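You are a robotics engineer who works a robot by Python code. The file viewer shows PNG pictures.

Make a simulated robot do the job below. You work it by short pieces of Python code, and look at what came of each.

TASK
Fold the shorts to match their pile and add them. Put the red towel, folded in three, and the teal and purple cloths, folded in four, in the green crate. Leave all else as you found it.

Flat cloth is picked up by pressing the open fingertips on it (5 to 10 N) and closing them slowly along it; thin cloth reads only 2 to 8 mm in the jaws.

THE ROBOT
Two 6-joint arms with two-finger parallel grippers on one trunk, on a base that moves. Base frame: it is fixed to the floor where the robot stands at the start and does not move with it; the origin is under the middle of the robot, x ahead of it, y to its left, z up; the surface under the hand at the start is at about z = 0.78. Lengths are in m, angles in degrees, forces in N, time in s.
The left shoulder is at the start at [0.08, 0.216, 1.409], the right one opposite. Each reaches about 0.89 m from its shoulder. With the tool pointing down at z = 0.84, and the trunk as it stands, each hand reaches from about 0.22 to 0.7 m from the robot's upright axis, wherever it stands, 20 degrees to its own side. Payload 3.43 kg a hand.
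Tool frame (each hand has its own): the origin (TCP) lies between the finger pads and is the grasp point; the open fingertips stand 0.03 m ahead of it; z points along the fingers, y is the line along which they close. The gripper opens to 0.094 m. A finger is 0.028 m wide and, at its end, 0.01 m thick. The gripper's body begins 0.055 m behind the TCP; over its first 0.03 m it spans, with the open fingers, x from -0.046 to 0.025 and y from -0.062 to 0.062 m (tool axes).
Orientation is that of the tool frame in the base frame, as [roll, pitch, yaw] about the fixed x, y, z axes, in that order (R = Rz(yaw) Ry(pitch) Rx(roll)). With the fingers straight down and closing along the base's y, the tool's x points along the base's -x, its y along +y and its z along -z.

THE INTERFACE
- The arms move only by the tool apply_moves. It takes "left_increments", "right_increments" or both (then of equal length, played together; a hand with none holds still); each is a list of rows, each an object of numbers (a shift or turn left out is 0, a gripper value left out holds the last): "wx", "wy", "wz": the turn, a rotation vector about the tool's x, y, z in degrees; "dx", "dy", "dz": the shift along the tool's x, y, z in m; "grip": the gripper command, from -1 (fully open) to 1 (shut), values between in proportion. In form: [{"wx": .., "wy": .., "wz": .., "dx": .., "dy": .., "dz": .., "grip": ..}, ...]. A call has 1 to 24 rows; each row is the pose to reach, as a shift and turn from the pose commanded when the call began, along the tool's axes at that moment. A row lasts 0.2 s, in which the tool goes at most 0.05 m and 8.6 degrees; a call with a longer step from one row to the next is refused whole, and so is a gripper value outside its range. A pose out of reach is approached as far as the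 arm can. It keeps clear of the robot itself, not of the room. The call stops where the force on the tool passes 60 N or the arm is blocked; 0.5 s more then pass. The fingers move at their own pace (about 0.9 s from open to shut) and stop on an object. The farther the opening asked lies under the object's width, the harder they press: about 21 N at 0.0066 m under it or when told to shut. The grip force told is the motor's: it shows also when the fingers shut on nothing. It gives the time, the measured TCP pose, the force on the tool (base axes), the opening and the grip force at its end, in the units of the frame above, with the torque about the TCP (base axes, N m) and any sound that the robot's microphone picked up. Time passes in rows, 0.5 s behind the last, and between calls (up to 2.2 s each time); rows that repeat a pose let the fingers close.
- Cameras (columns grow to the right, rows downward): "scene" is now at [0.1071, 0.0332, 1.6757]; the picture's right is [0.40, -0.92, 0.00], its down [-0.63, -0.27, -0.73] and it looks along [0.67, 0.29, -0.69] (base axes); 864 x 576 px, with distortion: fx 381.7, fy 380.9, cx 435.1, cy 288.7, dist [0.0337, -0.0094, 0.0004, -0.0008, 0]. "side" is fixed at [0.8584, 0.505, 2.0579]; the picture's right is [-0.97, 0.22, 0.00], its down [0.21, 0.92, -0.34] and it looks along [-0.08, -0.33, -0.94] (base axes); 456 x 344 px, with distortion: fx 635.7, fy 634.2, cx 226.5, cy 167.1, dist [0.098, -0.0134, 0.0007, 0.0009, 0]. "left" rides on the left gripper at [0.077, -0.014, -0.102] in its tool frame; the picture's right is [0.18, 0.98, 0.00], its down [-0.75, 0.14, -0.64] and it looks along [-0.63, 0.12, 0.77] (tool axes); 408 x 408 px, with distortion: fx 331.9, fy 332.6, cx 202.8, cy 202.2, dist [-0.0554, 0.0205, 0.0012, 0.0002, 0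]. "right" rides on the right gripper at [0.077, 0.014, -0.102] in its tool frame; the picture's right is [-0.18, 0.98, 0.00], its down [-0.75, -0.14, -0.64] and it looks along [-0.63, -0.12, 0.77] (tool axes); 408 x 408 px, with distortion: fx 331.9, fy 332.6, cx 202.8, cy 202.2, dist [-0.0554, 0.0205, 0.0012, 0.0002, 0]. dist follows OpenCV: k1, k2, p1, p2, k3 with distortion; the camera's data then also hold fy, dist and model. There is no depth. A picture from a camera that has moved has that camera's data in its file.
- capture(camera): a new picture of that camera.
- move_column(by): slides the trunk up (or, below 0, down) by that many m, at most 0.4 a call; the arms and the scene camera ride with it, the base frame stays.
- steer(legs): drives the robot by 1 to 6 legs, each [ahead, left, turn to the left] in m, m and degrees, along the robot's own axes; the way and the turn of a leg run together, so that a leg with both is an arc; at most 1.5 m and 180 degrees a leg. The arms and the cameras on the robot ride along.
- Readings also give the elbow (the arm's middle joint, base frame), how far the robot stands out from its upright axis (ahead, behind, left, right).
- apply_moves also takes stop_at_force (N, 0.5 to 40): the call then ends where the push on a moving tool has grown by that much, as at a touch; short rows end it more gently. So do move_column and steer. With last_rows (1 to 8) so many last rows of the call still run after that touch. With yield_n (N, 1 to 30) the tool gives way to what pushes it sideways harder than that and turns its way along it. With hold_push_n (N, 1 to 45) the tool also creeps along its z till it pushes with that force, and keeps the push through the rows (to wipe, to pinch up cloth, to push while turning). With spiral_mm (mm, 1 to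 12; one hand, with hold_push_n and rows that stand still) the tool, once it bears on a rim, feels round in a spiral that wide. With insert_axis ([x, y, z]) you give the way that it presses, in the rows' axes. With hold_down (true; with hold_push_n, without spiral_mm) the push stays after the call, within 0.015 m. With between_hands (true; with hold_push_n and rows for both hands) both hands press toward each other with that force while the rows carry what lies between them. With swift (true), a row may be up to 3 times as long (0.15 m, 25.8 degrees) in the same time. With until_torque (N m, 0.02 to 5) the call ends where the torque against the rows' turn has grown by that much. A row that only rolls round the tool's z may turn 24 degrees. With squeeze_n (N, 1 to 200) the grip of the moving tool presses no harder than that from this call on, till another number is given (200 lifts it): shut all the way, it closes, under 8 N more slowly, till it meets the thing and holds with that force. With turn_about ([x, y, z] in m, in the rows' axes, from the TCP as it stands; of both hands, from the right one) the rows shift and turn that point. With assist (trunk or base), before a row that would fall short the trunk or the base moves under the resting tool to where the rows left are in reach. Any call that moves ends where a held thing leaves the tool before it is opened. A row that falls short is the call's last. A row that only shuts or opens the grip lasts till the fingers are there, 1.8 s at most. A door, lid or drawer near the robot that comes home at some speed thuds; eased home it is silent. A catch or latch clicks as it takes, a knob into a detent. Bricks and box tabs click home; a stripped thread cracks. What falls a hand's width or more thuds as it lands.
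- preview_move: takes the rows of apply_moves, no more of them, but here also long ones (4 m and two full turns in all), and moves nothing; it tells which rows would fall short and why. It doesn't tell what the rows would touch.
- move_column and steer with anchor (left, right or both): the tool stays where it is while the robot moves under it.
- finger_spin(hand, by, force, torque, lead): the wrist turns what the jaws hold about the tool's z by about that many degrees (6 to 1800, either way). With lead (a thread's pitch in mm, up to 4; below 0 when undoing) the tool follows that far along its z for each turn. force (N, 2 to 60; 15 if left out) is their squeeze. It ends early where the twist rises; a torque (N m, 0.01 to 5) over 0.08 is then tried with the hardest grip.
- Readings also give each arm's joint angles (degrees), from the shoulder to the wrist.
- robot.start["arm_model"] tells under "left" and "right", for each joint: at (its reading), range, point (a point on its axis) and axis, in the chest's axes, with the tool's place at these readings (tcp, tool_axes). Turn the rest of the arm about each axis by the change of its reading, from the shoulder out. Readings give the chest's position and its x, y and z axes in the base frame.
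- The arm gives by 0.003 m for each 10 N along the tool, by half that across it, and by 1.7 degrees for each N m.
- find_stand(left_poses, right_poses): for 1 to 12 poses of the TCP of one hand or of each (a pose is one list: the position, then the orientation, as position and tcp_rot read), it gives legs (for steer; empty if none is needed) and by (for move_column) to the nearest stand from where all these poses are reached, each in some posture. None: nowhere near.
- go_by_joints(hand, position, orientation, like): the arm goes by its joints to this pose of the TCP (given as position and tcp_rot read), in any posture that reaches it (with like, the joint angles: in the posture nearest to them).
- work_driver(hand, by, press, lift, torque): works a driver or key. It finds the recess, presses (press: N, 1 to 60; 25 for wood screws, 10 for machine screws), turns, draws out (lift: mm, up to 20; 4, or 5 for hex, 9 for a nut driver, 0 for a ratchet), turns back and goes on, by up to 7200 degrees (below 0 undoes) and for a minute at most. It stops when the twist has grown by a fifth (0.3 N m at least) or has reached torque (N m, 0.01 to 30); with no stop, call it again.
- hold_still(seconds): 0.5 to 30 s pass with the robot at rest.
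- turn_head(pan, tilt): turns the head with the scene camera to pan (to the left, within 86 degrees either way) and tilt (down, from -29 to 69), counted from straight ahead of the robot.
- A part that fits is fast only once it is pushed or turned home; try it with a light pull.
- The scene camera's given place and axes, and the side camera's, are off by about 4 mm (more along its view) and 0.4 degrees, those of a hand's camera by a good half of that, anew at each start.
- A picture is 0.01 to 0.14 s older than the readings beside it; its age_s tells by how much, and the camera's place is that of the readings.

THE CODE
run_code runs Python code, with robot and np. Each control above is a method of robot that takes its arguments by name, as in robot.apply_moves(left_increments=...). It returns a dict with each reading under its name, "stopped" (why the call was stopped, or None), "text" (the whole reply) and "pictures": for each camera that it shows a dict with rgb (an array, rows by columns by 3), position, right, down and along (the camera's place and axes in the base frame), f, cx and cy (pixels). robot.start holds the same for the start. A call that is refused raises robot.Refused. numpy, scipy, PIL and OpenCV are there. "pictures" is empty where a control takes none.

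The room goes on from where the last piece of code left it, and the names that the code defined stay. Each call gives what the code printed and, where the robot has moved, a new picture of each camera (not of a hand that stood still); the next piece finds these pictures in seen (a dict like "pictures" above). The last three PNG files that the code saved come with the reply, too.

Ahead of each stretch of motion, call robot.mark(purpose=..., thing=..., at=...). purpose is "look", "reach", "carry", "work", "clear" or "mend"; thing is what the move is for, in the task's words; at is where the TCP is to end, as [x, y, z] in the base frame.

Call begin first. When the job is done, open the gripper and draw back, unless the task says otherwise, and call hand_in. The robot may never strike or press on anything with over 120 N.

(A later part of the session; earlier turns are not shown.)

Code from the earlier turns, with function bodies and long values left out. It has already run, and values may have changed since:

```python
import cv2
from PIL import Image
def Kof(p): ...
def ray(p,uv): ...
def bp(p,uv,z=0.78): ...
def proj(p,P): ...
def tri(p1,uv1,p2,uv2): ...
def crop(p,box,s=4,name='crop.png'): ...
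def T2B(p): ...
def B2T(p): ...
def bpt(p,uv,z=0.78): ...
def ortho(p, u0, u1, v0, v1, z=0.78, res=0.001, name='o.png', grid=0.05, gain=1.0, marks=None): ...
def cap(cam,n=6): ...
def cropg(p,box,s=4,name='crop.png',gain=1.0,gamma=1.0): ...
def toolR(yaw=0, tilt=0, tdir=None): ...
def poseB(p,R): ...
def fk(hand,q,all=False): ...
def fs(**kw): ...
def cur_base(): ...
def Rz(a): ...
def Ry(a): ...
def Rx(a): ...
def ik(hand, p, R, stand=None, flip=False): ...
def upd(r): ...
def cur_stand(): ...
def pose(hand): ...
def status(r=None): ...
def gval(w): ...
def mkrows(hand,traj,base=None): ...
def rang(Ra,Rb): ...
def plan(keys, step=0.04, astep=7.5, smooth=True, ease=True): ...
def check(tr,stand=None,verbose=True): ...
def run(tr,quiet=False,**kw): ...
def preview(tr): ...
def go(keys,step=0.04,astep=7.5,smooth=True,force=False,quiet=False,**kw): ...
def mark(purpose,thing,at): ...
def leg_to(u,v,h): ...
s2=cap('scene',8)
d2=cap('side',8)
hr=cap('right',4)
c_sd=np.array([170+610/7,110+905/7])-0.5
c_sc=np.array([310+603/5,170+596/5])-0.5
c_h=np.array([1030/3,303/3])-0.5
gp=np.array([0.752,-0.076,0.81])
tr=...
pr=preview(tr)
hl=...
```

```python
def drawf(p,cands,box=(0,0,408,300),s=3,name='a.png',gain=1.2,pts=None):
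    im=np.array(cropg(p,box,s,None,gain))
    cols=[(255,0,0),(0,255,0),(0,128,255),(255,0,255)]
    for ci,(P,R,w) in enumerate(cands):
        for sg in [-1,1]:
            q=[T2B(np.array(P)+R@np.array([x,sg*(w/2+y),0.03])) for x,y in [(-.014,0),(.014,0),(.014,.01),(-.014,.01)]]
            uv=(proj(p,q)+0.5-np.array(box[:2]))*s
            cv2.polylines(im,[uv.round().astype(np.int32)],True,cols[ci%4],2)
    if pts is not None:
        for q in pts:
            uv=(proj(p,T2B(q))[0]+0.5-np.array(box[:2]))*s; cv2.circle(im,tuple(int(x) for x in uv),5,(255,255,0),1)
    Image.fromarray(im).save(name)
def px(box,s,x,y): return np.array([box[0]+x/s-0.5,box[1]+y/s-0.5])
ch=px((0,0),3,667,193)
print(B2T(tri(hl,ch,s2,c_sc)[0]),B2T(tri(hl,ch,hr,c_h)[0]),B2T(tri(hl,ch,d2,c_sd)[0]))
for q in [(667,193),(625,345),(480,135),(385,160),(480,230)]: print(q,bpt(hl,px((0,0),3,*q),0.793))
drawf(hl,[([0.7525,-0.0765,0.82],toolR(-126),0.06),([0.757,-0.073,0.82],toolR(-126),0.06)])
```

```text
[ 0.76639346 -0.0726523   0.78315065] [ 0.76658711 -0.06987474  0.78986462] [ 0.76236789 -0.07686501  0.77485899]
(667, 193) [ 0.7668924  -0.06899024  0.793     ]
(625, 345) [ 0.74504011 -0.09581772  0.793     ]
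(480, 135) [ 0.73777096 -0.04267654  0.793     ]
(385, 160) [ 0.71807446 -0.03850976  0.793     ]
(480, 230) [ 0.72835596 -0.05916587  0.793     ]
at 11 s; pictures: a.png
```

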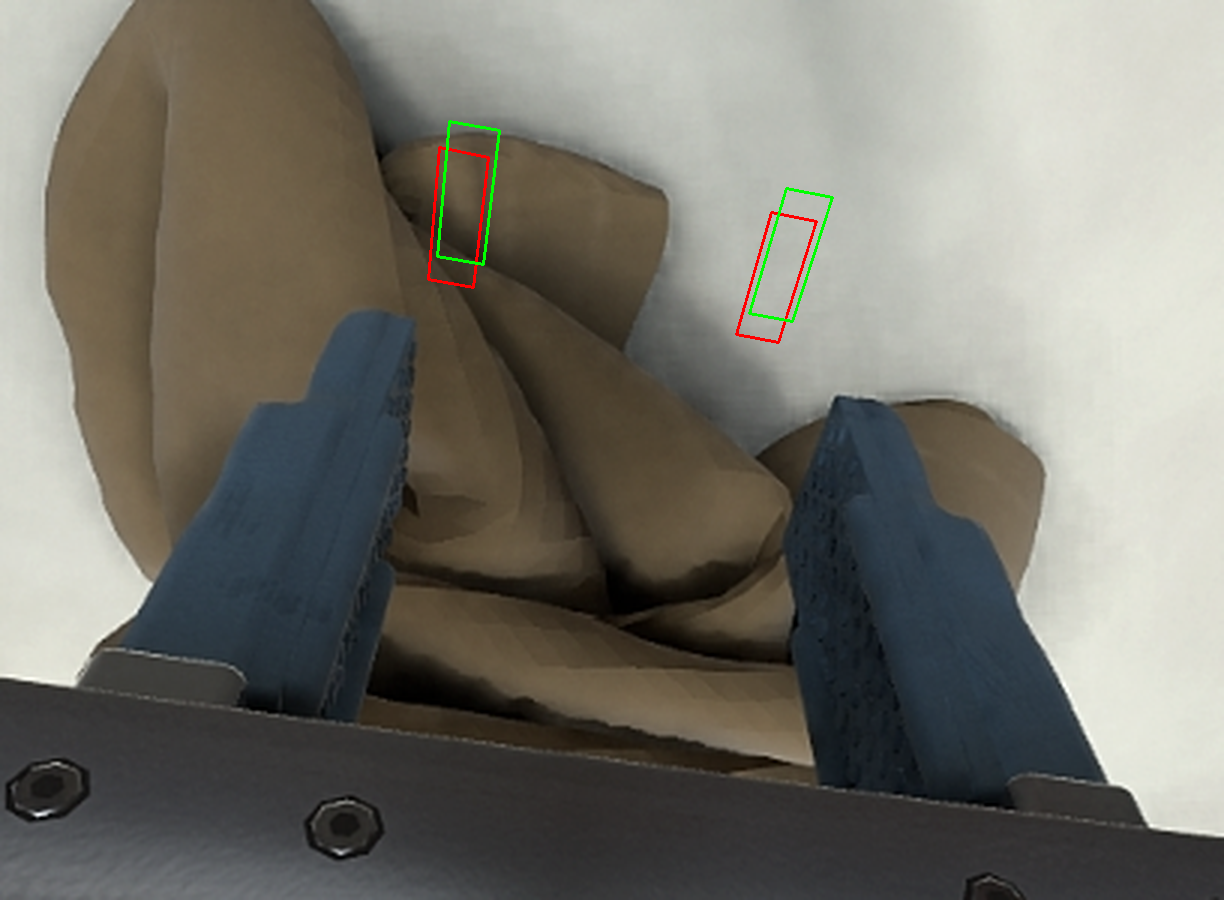

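```python
mark("reach","waist corner of the shorts",[0.757,-0.073,0.81])
go({'left':[([0.757,-0.073,0.828],toolR(-126),None)]},step=0.03,quiet=True)
r=go({'left':[([0.757,-0.073,0.800],toolR(-126),None)]},step=0.004,stop_at_force=6)
print(r['text'])
```

```text
left [ 0.7582 -0.0734  0.8232] z-axis [-0.01 -0.   -1.  ] y [ 0.81 -0.59 -0.01] open 0.0599 gf 0.0 F [ 0.6 -3.5  3.6] q [-22.0, 32.0, 0.0, 47.8, 0.3, -80.4, -104.4]
right [ 0.6791 -0.38    1.0301] z-axis [ 0.54  0.2  -0.82] y [-0.34  0.94 -0.  ] open 0.094 gf 0.0 F [ 1.4 -0.8 -0.1] q [20.9, 0.2, 0.0, 124.8, 22.2, -96.4, -32.7]
stand [ 0.19  -0.091 -0.014  1.409] t 14.1 stopped stopped in row 4 (left hand): the force on the tool changed by as much as was asked; the commanded pose now lies on the row's line, as far along as the tool got
EXTRA ["left joints allow a turn about the tool's z of: [60.0, -270.0]", "stopped in row 4 (left hand): the force on the tool changed by as much as was asked; the commanded pose now lies on the row's line, as far along as the tool got"]
t: 14.1
left_position: [0.727, 0.2274, 0.8232]
left_tcp_rot: [-179.5, 0.5, 76.6]
left_contact_force: [1.9, -3.0, 3.6]
left_ft_torque: [0.39, 0.39, -0.04]
left_opening: 0.0599
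left_grip_force: 0.0
left_joint angles: [-22.0, 32.0, 0.0, 47.8, 0.3, -80.4, -104.4]
left_elbow: [0.423, 0.224, 1.121]
right_position: [0.7734, -0.0858, 1.0301]
right_tcp_rot: [-179.9, 35.1, -137.1]
right_contact_force: [1.6, -0.2, -0.1]
right_ft_torque: [-0.16, 0.13, 0.2]
right_opening: 0.094
right_grip_force: 0.0
right_joint angles: [20.9, 0.2, 0.0, 124.8, 22.2, -96.4, -32.7]
right_elbow: [0.405, -0.176, 1.047]
left joints allow a turn about the tool's z of: [60.0, -270.0]
trunk travel left (down, up): [-0.741, 0.099]
robot x, y, heading: [0.2125, -0.0133, 23.0]
stands out: [0.62, 0.37, 0.36, 0.38]
chest position: [0.21, -0.0097, 1.4088]
chest axes: [[0.9213, 0.3889, -0.0004], [-0.3889, 0.9213, 0.0001], [0.0004, 0.0001, 1.0]]
head pan, tilt: [0.0, 57.9]
stopped in row 4 (left hand): the force on the tool changed by as much as was asked; the commanded pose now lies on the row's line, as far along as the tool got
at 15 s; pictures: scene, left, side
```

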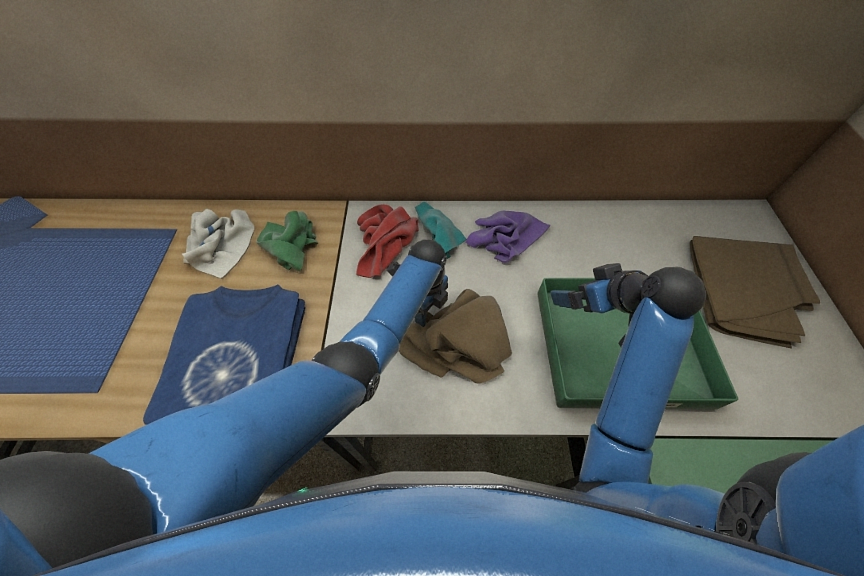

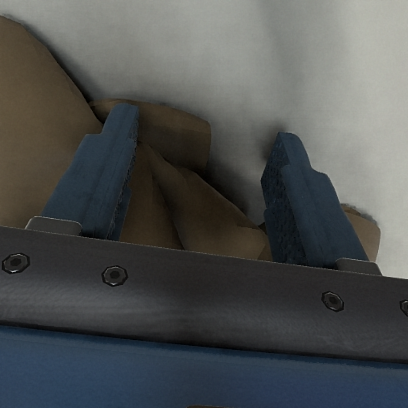

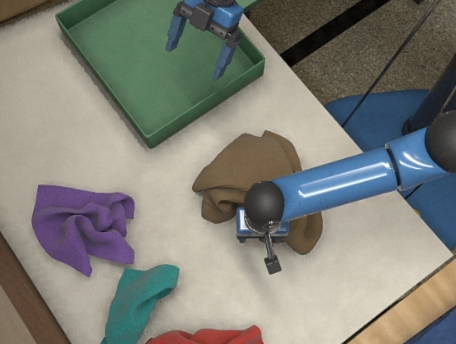

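```python
def pinch(hands,w0,push=7,n=7,pre=3,post=2):
    if isinstance(hands,str): hands=[hands]
    g0=gval(w0); rows=[dict(grip=g0)]*pre+[dict(grip=float(g)) for g in np.linspace(g0,1,n+1)[1:]]+[dict(grip=1.0)]*post
    r=upd(robot.apply_moves(**{h+'_increments':rows for h in hands},hold_push_n=push)); status(r); return r
r=pinch('left',0.06,7)
hl=cap('left',3); cropg(hl,(0,0,408,300),3,'a.png',gain=1.6)
```

```text
left [ 0.7576 -0.0733  0.8139] z-axis [ 0. -0. -1.] y [ 0.81 -0.59  0.  ] open 0.0 gf 8.1 F [-1.8 -2.   5.7] q [-22.0, 32.2, 0.0, 45.6, 0.1, -77.7, -103.8]
right [ 0.6783 -0.3802  1.0305] z-axis [ 0.54  0.2  -0.82] y [-0.34  0.94 -0.  ] open 0.094 gf 0.0 F [0.9 0.3 0. ] q [20.9, 0.2, 0.0, 124.8, 22.2, -96.3, -32.7]
stand [ 0.189 -0.091 -0.02   1.409] t 23.7 stopped None
EXTRA ['left_mean force: [-1.22, -0.63, 5.84]', 'right_mean force: [1.31, -0.16, -0.13]', "left joints allow a turn about the tool's z of: [60.0, -270.0]"]
at 24 s; pictures: scene, left, side, a.png
```

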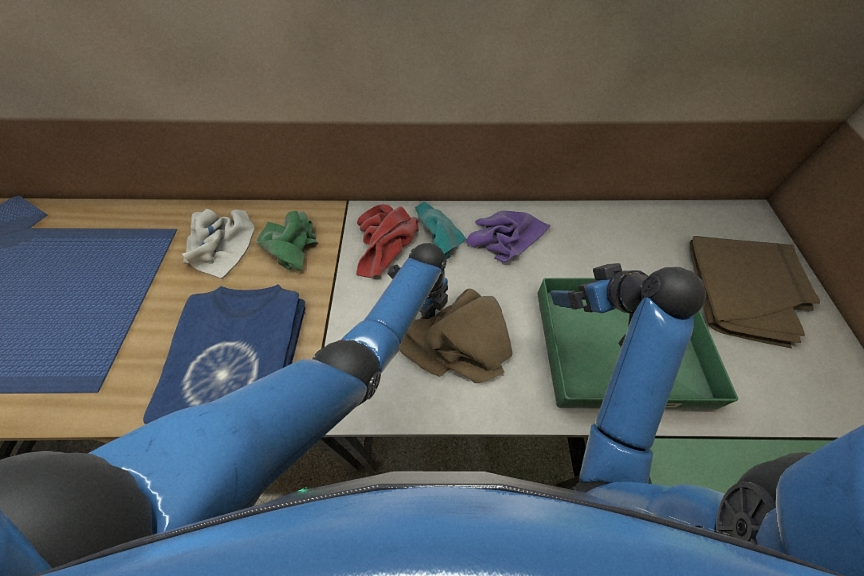

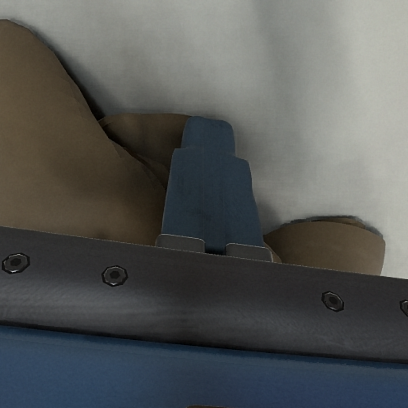

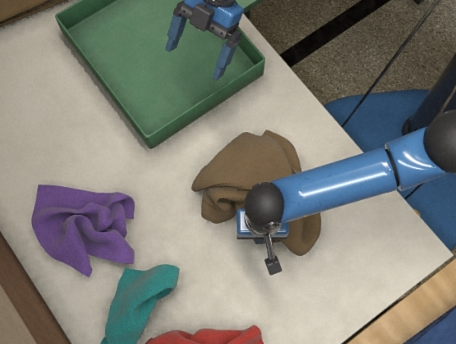

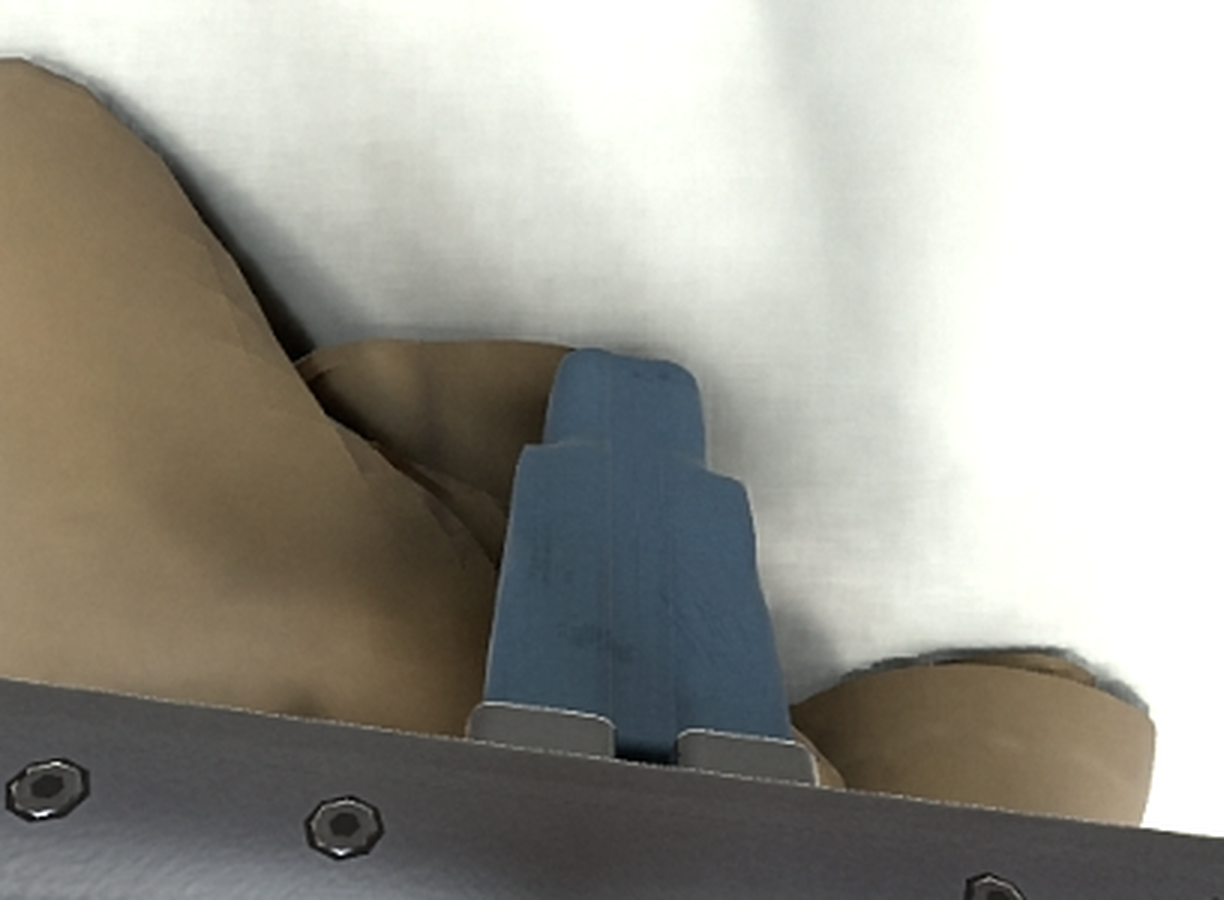

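```python
mark("mend","waist corner of the shorts",[0.756,-0.073,0.811])
R=toolR(-126); P=np.array([0.7555,-0.0735,0.0])
tr={'left':[(P+[0,0,z],R,g) for z,g in [(0.826,1.0),(0.835,gval(0.06)),(0.836,gval(0.06)),(0.836,gval(0.06)),(0.832,gval(0.06)),(0.824,gval(0.06)),(0.818,gval(0.06)),(0.814,gval(0.06)),(0.8125,gval(0.06))]]}
r=run(tr)
hl=cap('left',3); cropg(hl,(0,0,408,300),3,'a.png',gain=1.6)
```

```text
left [ 0.7557 -0.0736  0.8137] z-axis [-0.  0. -1.] y [ 0.81 -0.59 -0.  ] open 0.0605 gf 0.2 F [0.6 0.9 7.7] q [-22.2, 32.3, 0.0, 45.3, 0.0, -77.8, -103.7]
right [ 0.6777 -0.3799  1.0309] z-axis [ 0.54  0.2  -0.82] y [-0.34  0.94 -0.  ] open 0.094 gf 0.0 F [ 0.6 -0.3  0.3] q [20.9, 0.1, 0.0, 124.7, 22.2, -96.3, -32.7]
stand [ 0.188 -0.091 -0.009  1.409] t 25.7 stopped None
EXTRA ["left joints allow a turn about the tool's z of: [60.0, -270.0]"]
at 28 s; pictures: scene, left, side, a.png
```

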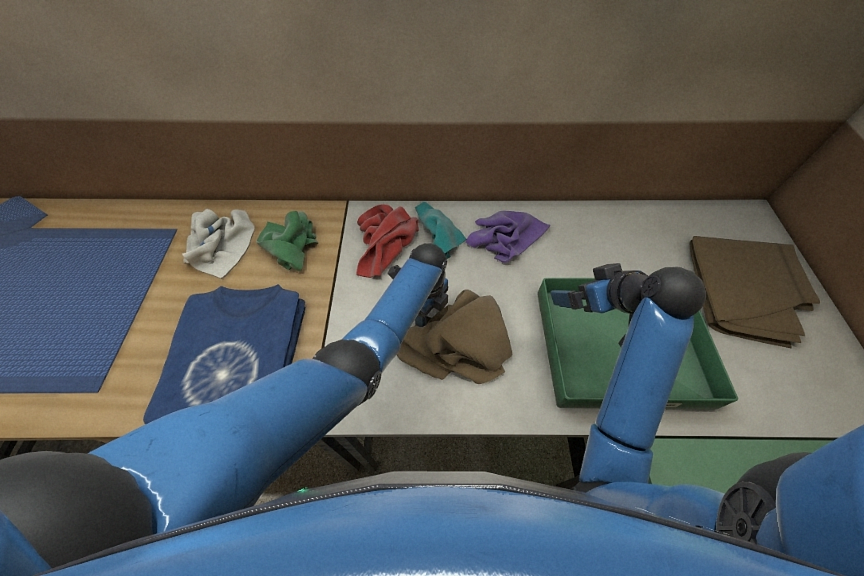

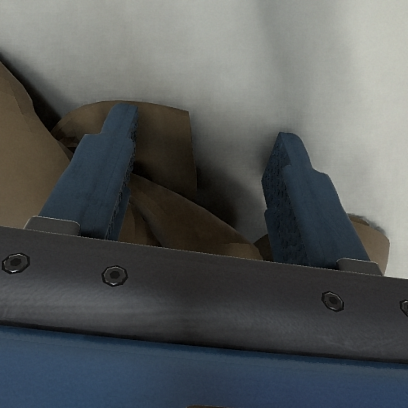

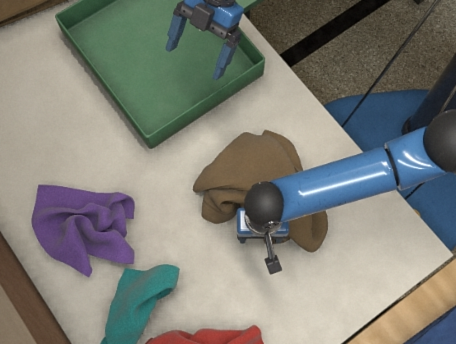

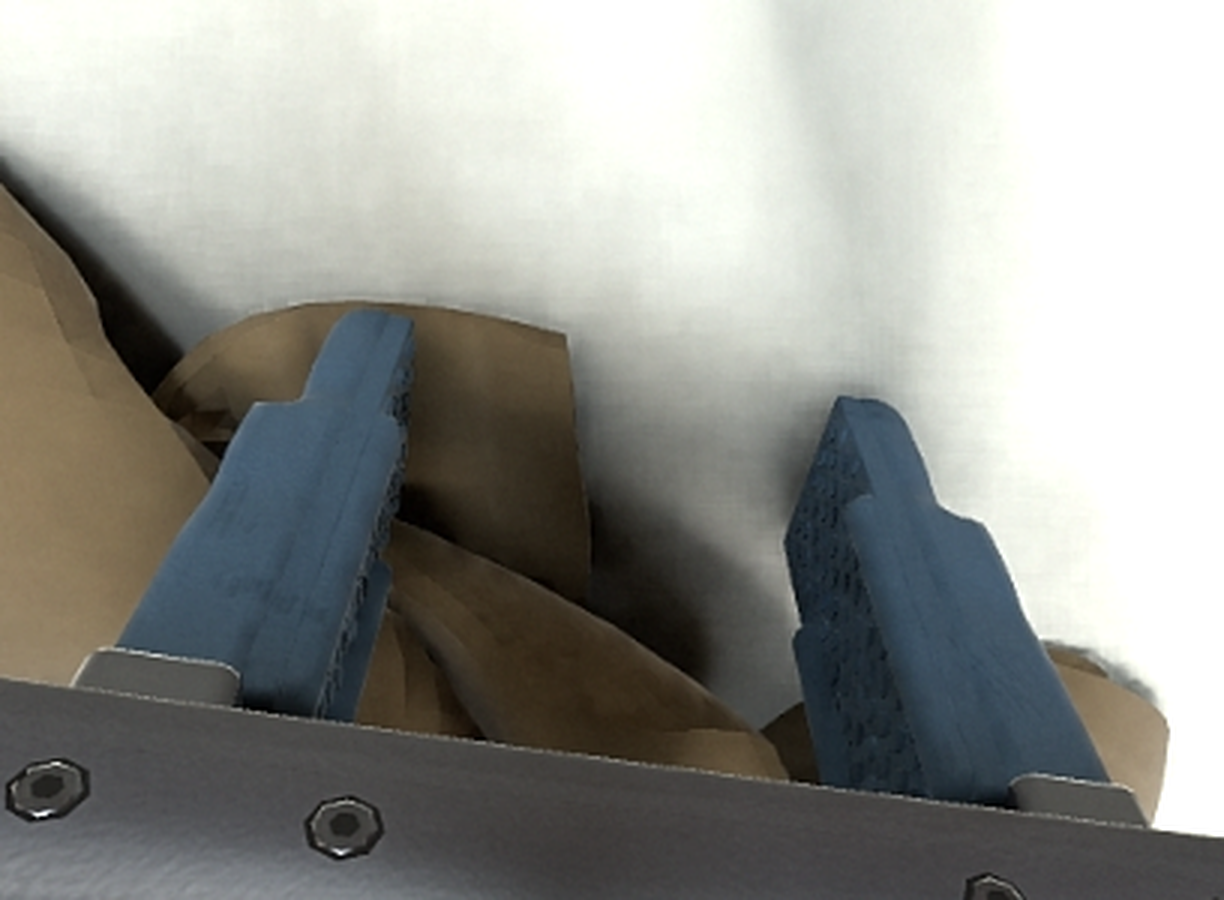

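```python
r=pinch('left',0.06,8,n=8,pre=1,post=2)
hl=cap('left',3); cropg(hl,(0,0,408,300),3,'a.png',gain=1.6)
```

```text
left [ 0.7565 -0.0738  0.8148] z-axis [ 0.01 -0.   -1.  ] y [ 0.81 -0.59  0.01] open 0.0068 gf 18.1 F [ 1.2 -1.4  7.5] q [-22.2, 31.8, 0.0, 46.5, -0.1, -78.0, -103.8]
right [ 0.678  -0.3801  1.0306] z-axis [ 0.54  0.2  -0.82] y [-0.34  0.94 -0.  ] open 0.094 gf 0.0 F [ 0.8 -0.4  0. ] q [20.9, 0.2, 0.0, 124.8, 22.2, -96.3, -32.7]
stand [ 0.188 -0.091 -0.02   1.409] t 30.8 stopped None
EXTRA ['left_mean force: [-0.22, 0.38, 8.22]', 'right_mean force: [0.85, -0.03, -0.03]', "left joints allow a turn about the tool's z of: [60.0, -270.0]"]
at 31 s; pictures: scene, left, side, a.png
```

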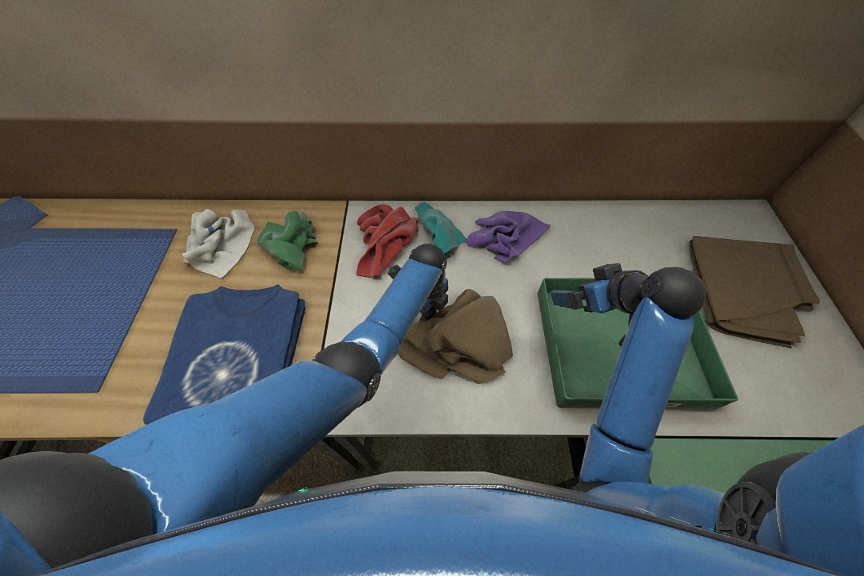

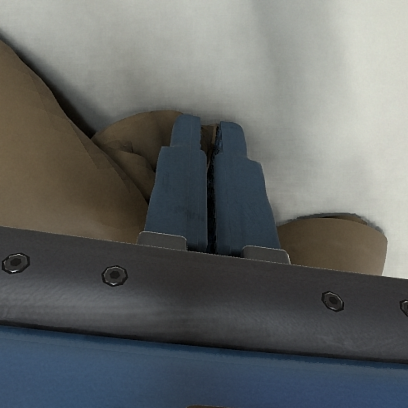

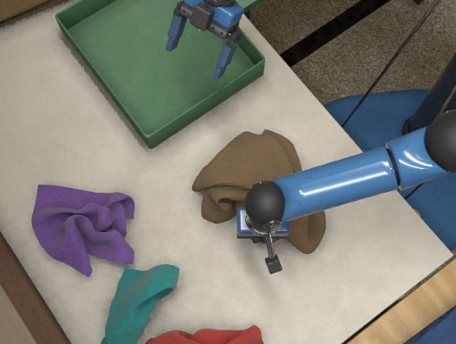

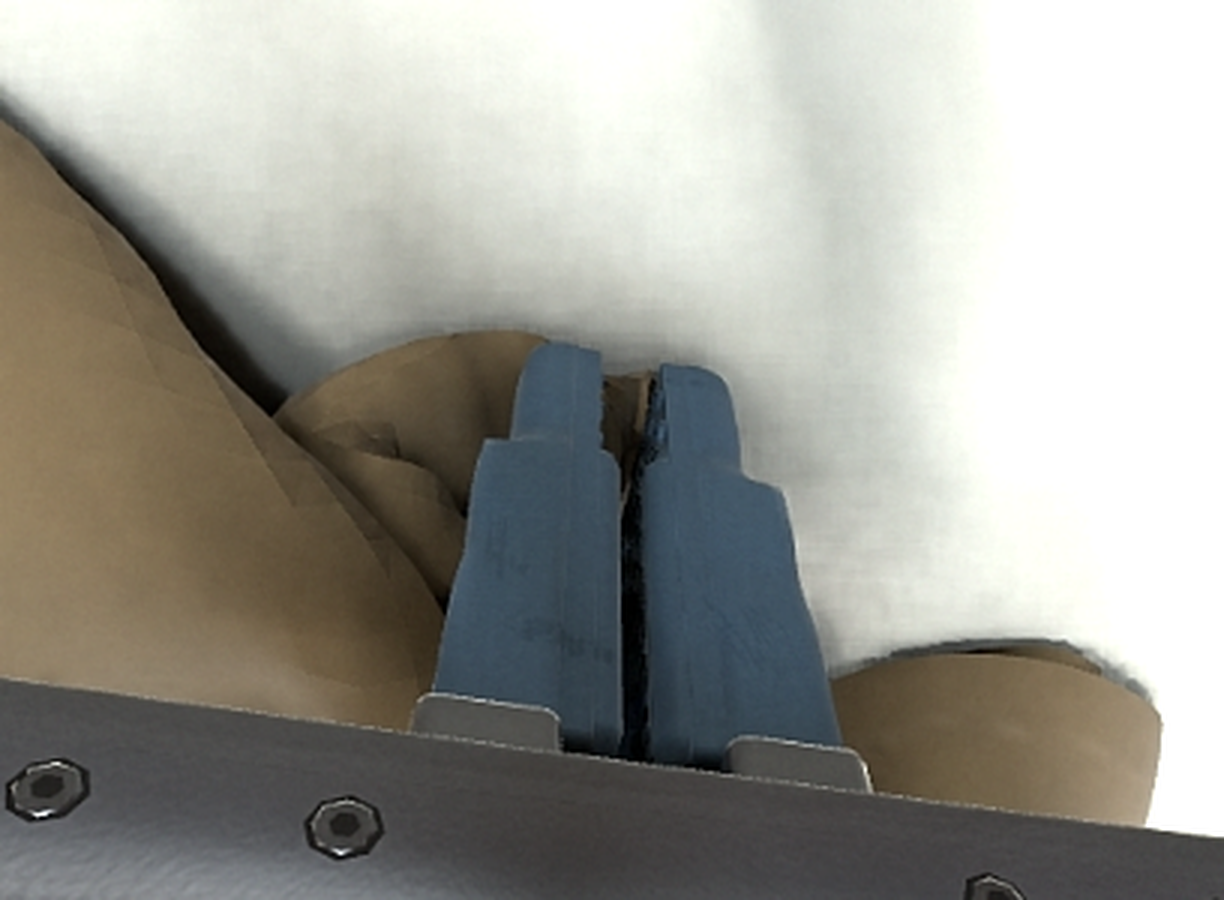

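```python
mark("work","the shorts: lift to hang them out",[0.77,0.0,1.40])
tr=plan({'left':[([0.76,-0.065,0.90],toolR(-124,3,0),1.0),([0.77,-0.03,1.12],toolR(-108,38,0),None),([0.77,0.0,1.40],toolR(-90,75,0),None)]},step=0.03,astep=6)
print(check(tr)); pr=preview(tr)
if 'short' not in pr['text']:
    run(tr)
    s3=cap('scene',6); cropg(s3,(280,60,620,420),3.2,'a.png',gain=1.7)
```

```text
left rows 20 min margin 12.0 at 19 q [-22.  37.   0. 135. -22. -98. -87.] max dq 9 elbow zmin 1.08
True
every row is in reach
left [0.7733 0.0014 1.3964] z-axis [ 0.96  0.   -0.27] y [0.27 0.   0.96] open 0.0022 gf 8.5 F [ 1.3 -3.8 -4.3] q [-22.1, 37.3, 0.0, 134.6, -21.5, -98.2, -86.8]
right [ 0.6791 -0.3799  1.0302] z-axis [ 0.54  0.2  -0.82] y [-0.34  0.94 -0.  ] open 0.094 gf 0.1 F [ 1.1 -0.5 -0.7] q [20.9, 0.2, 0.0, 124.8, 22.2, -96.4, -32.7]
stand [ 0.19  -0.09  -0.014  1.409] t 35.3 stopped None
EXTRA ["left joints allow a turn about the tool's z of: [80.0, -260.0]"]
at 39 s; pictures: scene, left, side, a.png
```

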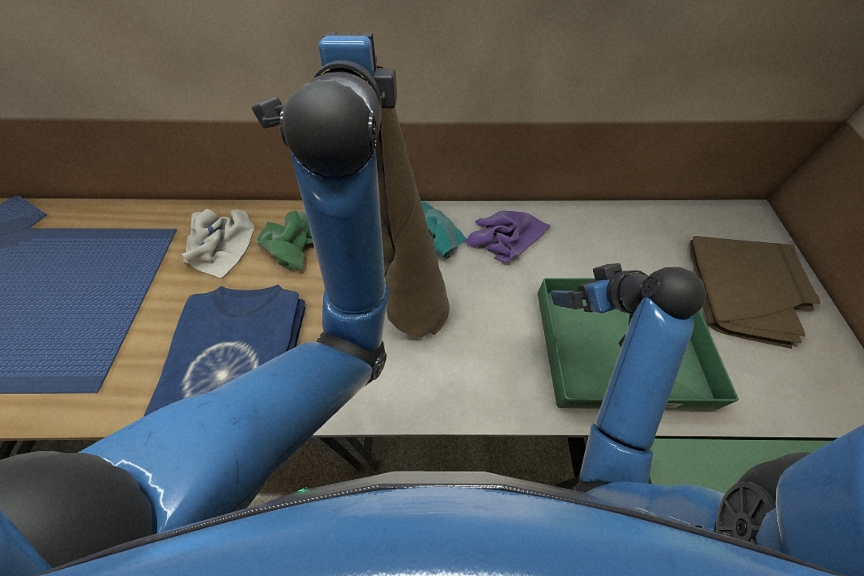

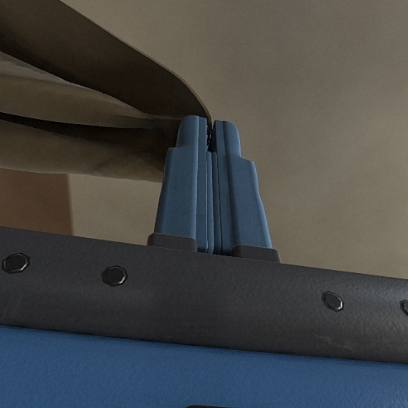

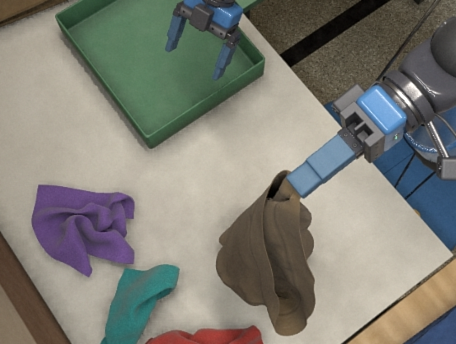

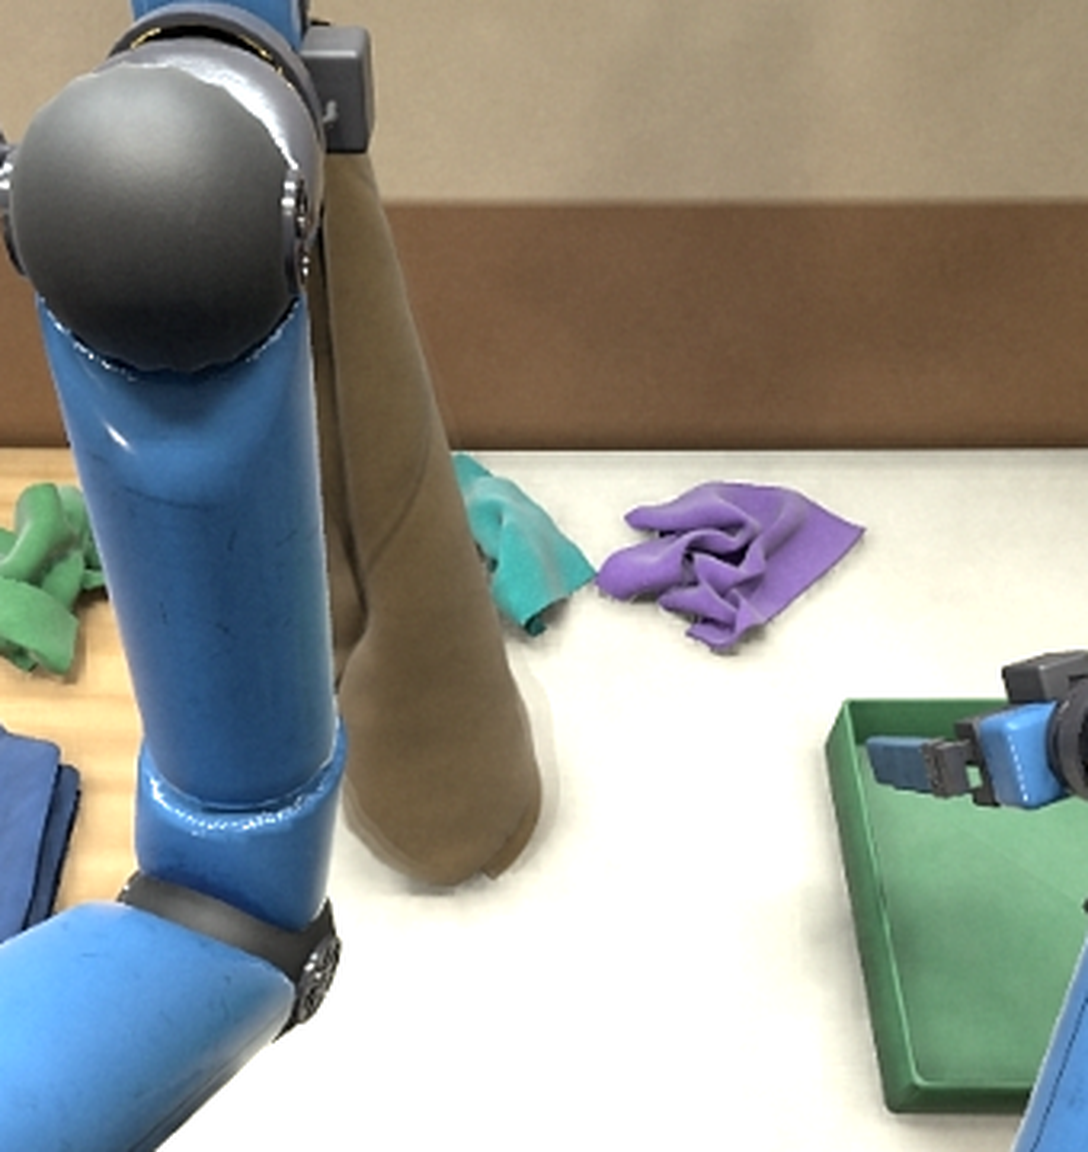

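```python
d3=cap('side',8); hl=cap('left',4)
cropg(d3,(195,150,345,344),6,'a.png',gain=1.7)
cropg(hl,(0,0,300,220),4,'b.png',gain=2.2,gamma=0.8)
for z in [0.8,1.0,1.1,1.2,1.3,1.4]:
    print(z,[bpt(d3,q,z)[:2].round(3).tolist() for q in [(285,172),(290,334),(218,260),(220,237),(312,240)]])
```

```text
0.8 [[0.63, -0.155], [0.823, 0.11], [0.852, -0.085], [0.822, -0.121], [0.675, -0.008]]
1.0 [[0.687, -0.11], [0.849, 0.113], [0.874, -0.051], [0.848, -0.081], [0.724, 0.014]]
1.1 [[0.715, -0.087], [0.862, 0.115], [0.884, -0.034], [0.861, -0.061], [0.749, 0.025]]
1.2 [[0.744, -0.064], [0.875, 0.117], [0.895, -0.017], [0.874, -0.041], [0.774, 0.036]]
1.3 [[0.772, -0.041], [0.888, 0.118], [0.906, 0.001], [0.887, -0.021], [0.799, 0.047]]
1.4 [[0.8, -0.019], [0.901, 0.12], [0.917, 0.018], [0.901, -0.001], [0.824, 0.058]]
at 39 s; pictures: a.png, b.png
```

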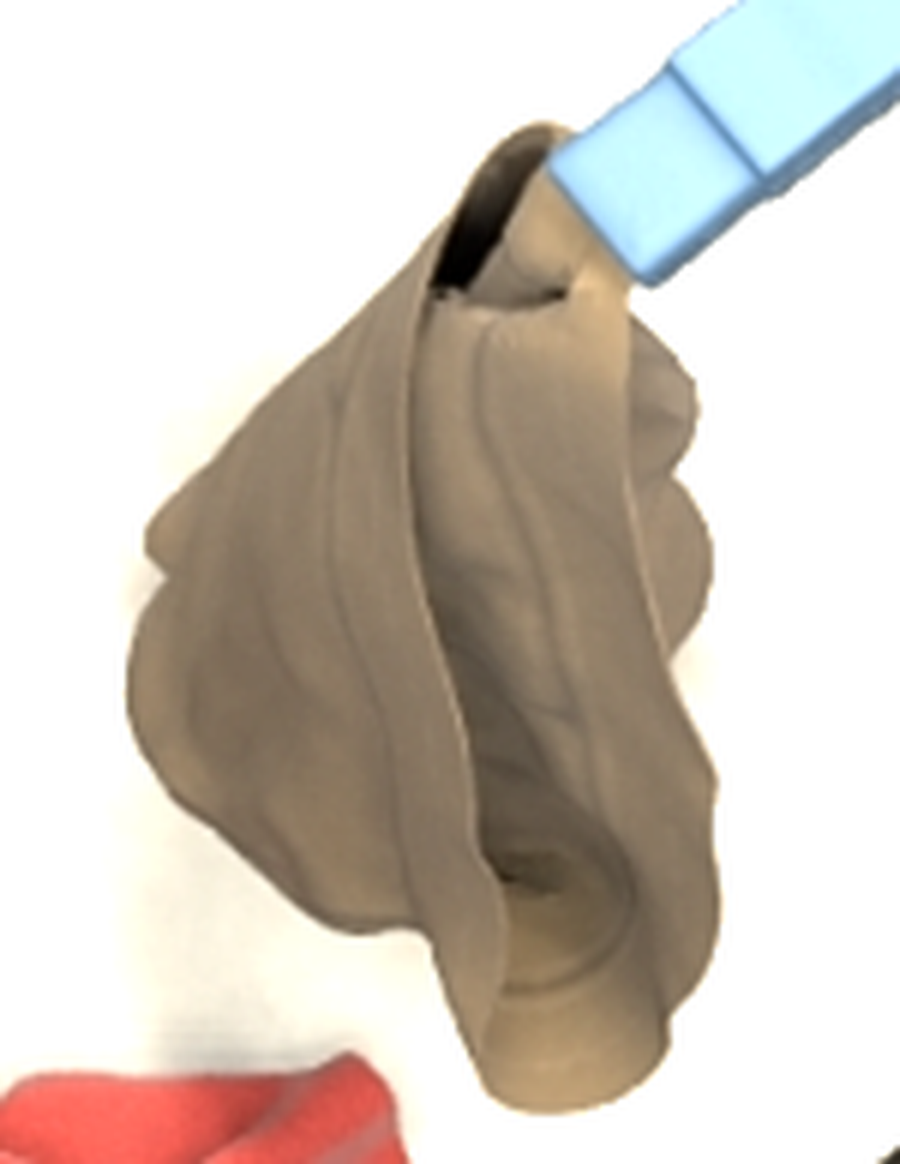

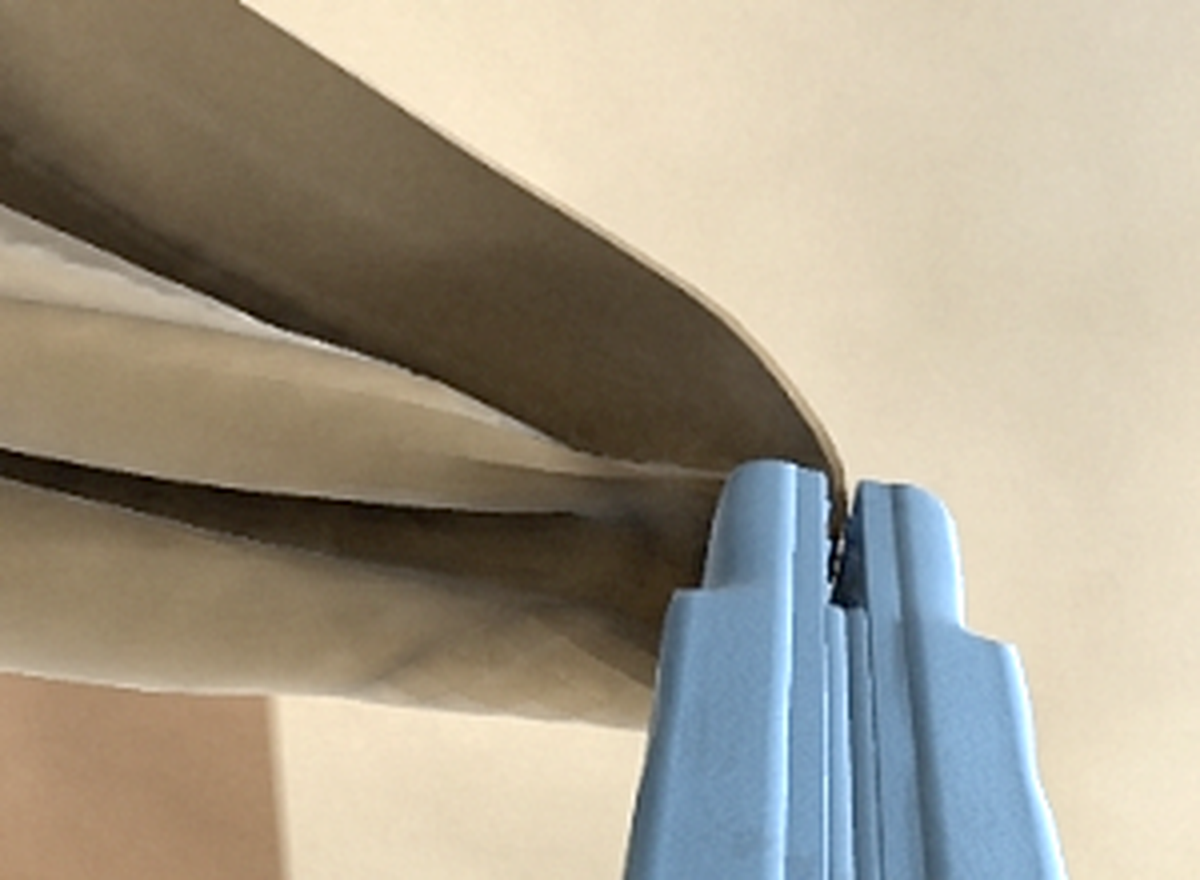

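```python
def hR(az,tilt,roll=0):  # tool leaning by tilt toward azimuth az; roll about its own axis (0: camera behind/below)
    return toolR(az+roll,tilt,az)
mark("work","the shorts: turn the other waist corner to the right hand",[0.68,-0.05,1.46])
tr=plan({'left':[([0.75,-0.02,1.45],hR(-45,82,-90),None),([0.68,-0.05,1.47],hR(-105,90,-90),None)],
         'right':[([0.70,-0.39,1.08],hR(45,60),None),([0.72,-0.38,1.13],hR(80,80),None)]},step=0.03,astep=6)
print(check(tr)); pr=preview(tr)
if 'short' not in pr['text']:
    run(tr)
    s3=cap('scene',6); cropg(s3,(300,60,640,420),3.2,'a.png',gain=1.7)
    d3=cap('side',8); cropg(d3,(130,0,430,344),3.5,'b.png',gain=1.4)
    hr=cap('right',4); cropg(hr,(0,0,408,300),3,'c.png',gain=1.6)
```

```text
left rows 18 min margin 9.9 at 2 q [-14.  39.   0. 137.   2. -99. -89.] max dq 9 elbow zmin 1.14
right rows 18 min margin -0.1 at 17 q [  33.   25.    0.   85.   88. -115.  -73.] max dq 5 elbow zmin 1.05
False
every row is in reach
left [ 0.6798 -0.05    1.469 ] z-axis [-0.26 -0.97 -0.  ] y [-0. -0.  1.] open 0.0022 gf 8.2 F [-1.7 -2.  -0.2] q [2.9, 48.8, 0.0, 106.3, 106.3, -97.7, -114.1]
right [ 0.7198 -0.38    1.1301] z-axis [ 0.17  0.97 -0.18] y [-0.99  0.17  0.  ] open 0.094 gf 0.0 F [-0.3  2.4 -3.1] q [33.2, 24.7, 0.0, 84.9, 87.6, -115.3, -73.0]
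stand [ 0.19  -0.091 -0.014  1.409] t 43.3 stopped None
EXTRA ["left joints allow a turn about the tool's z of: [50.0, -280.0]", "right joints allow a turn about the tool's z of: [240.0, -90.0]"]
at 51 s; pictures: scene, right, left, side, a.png, b.png, c.png
```

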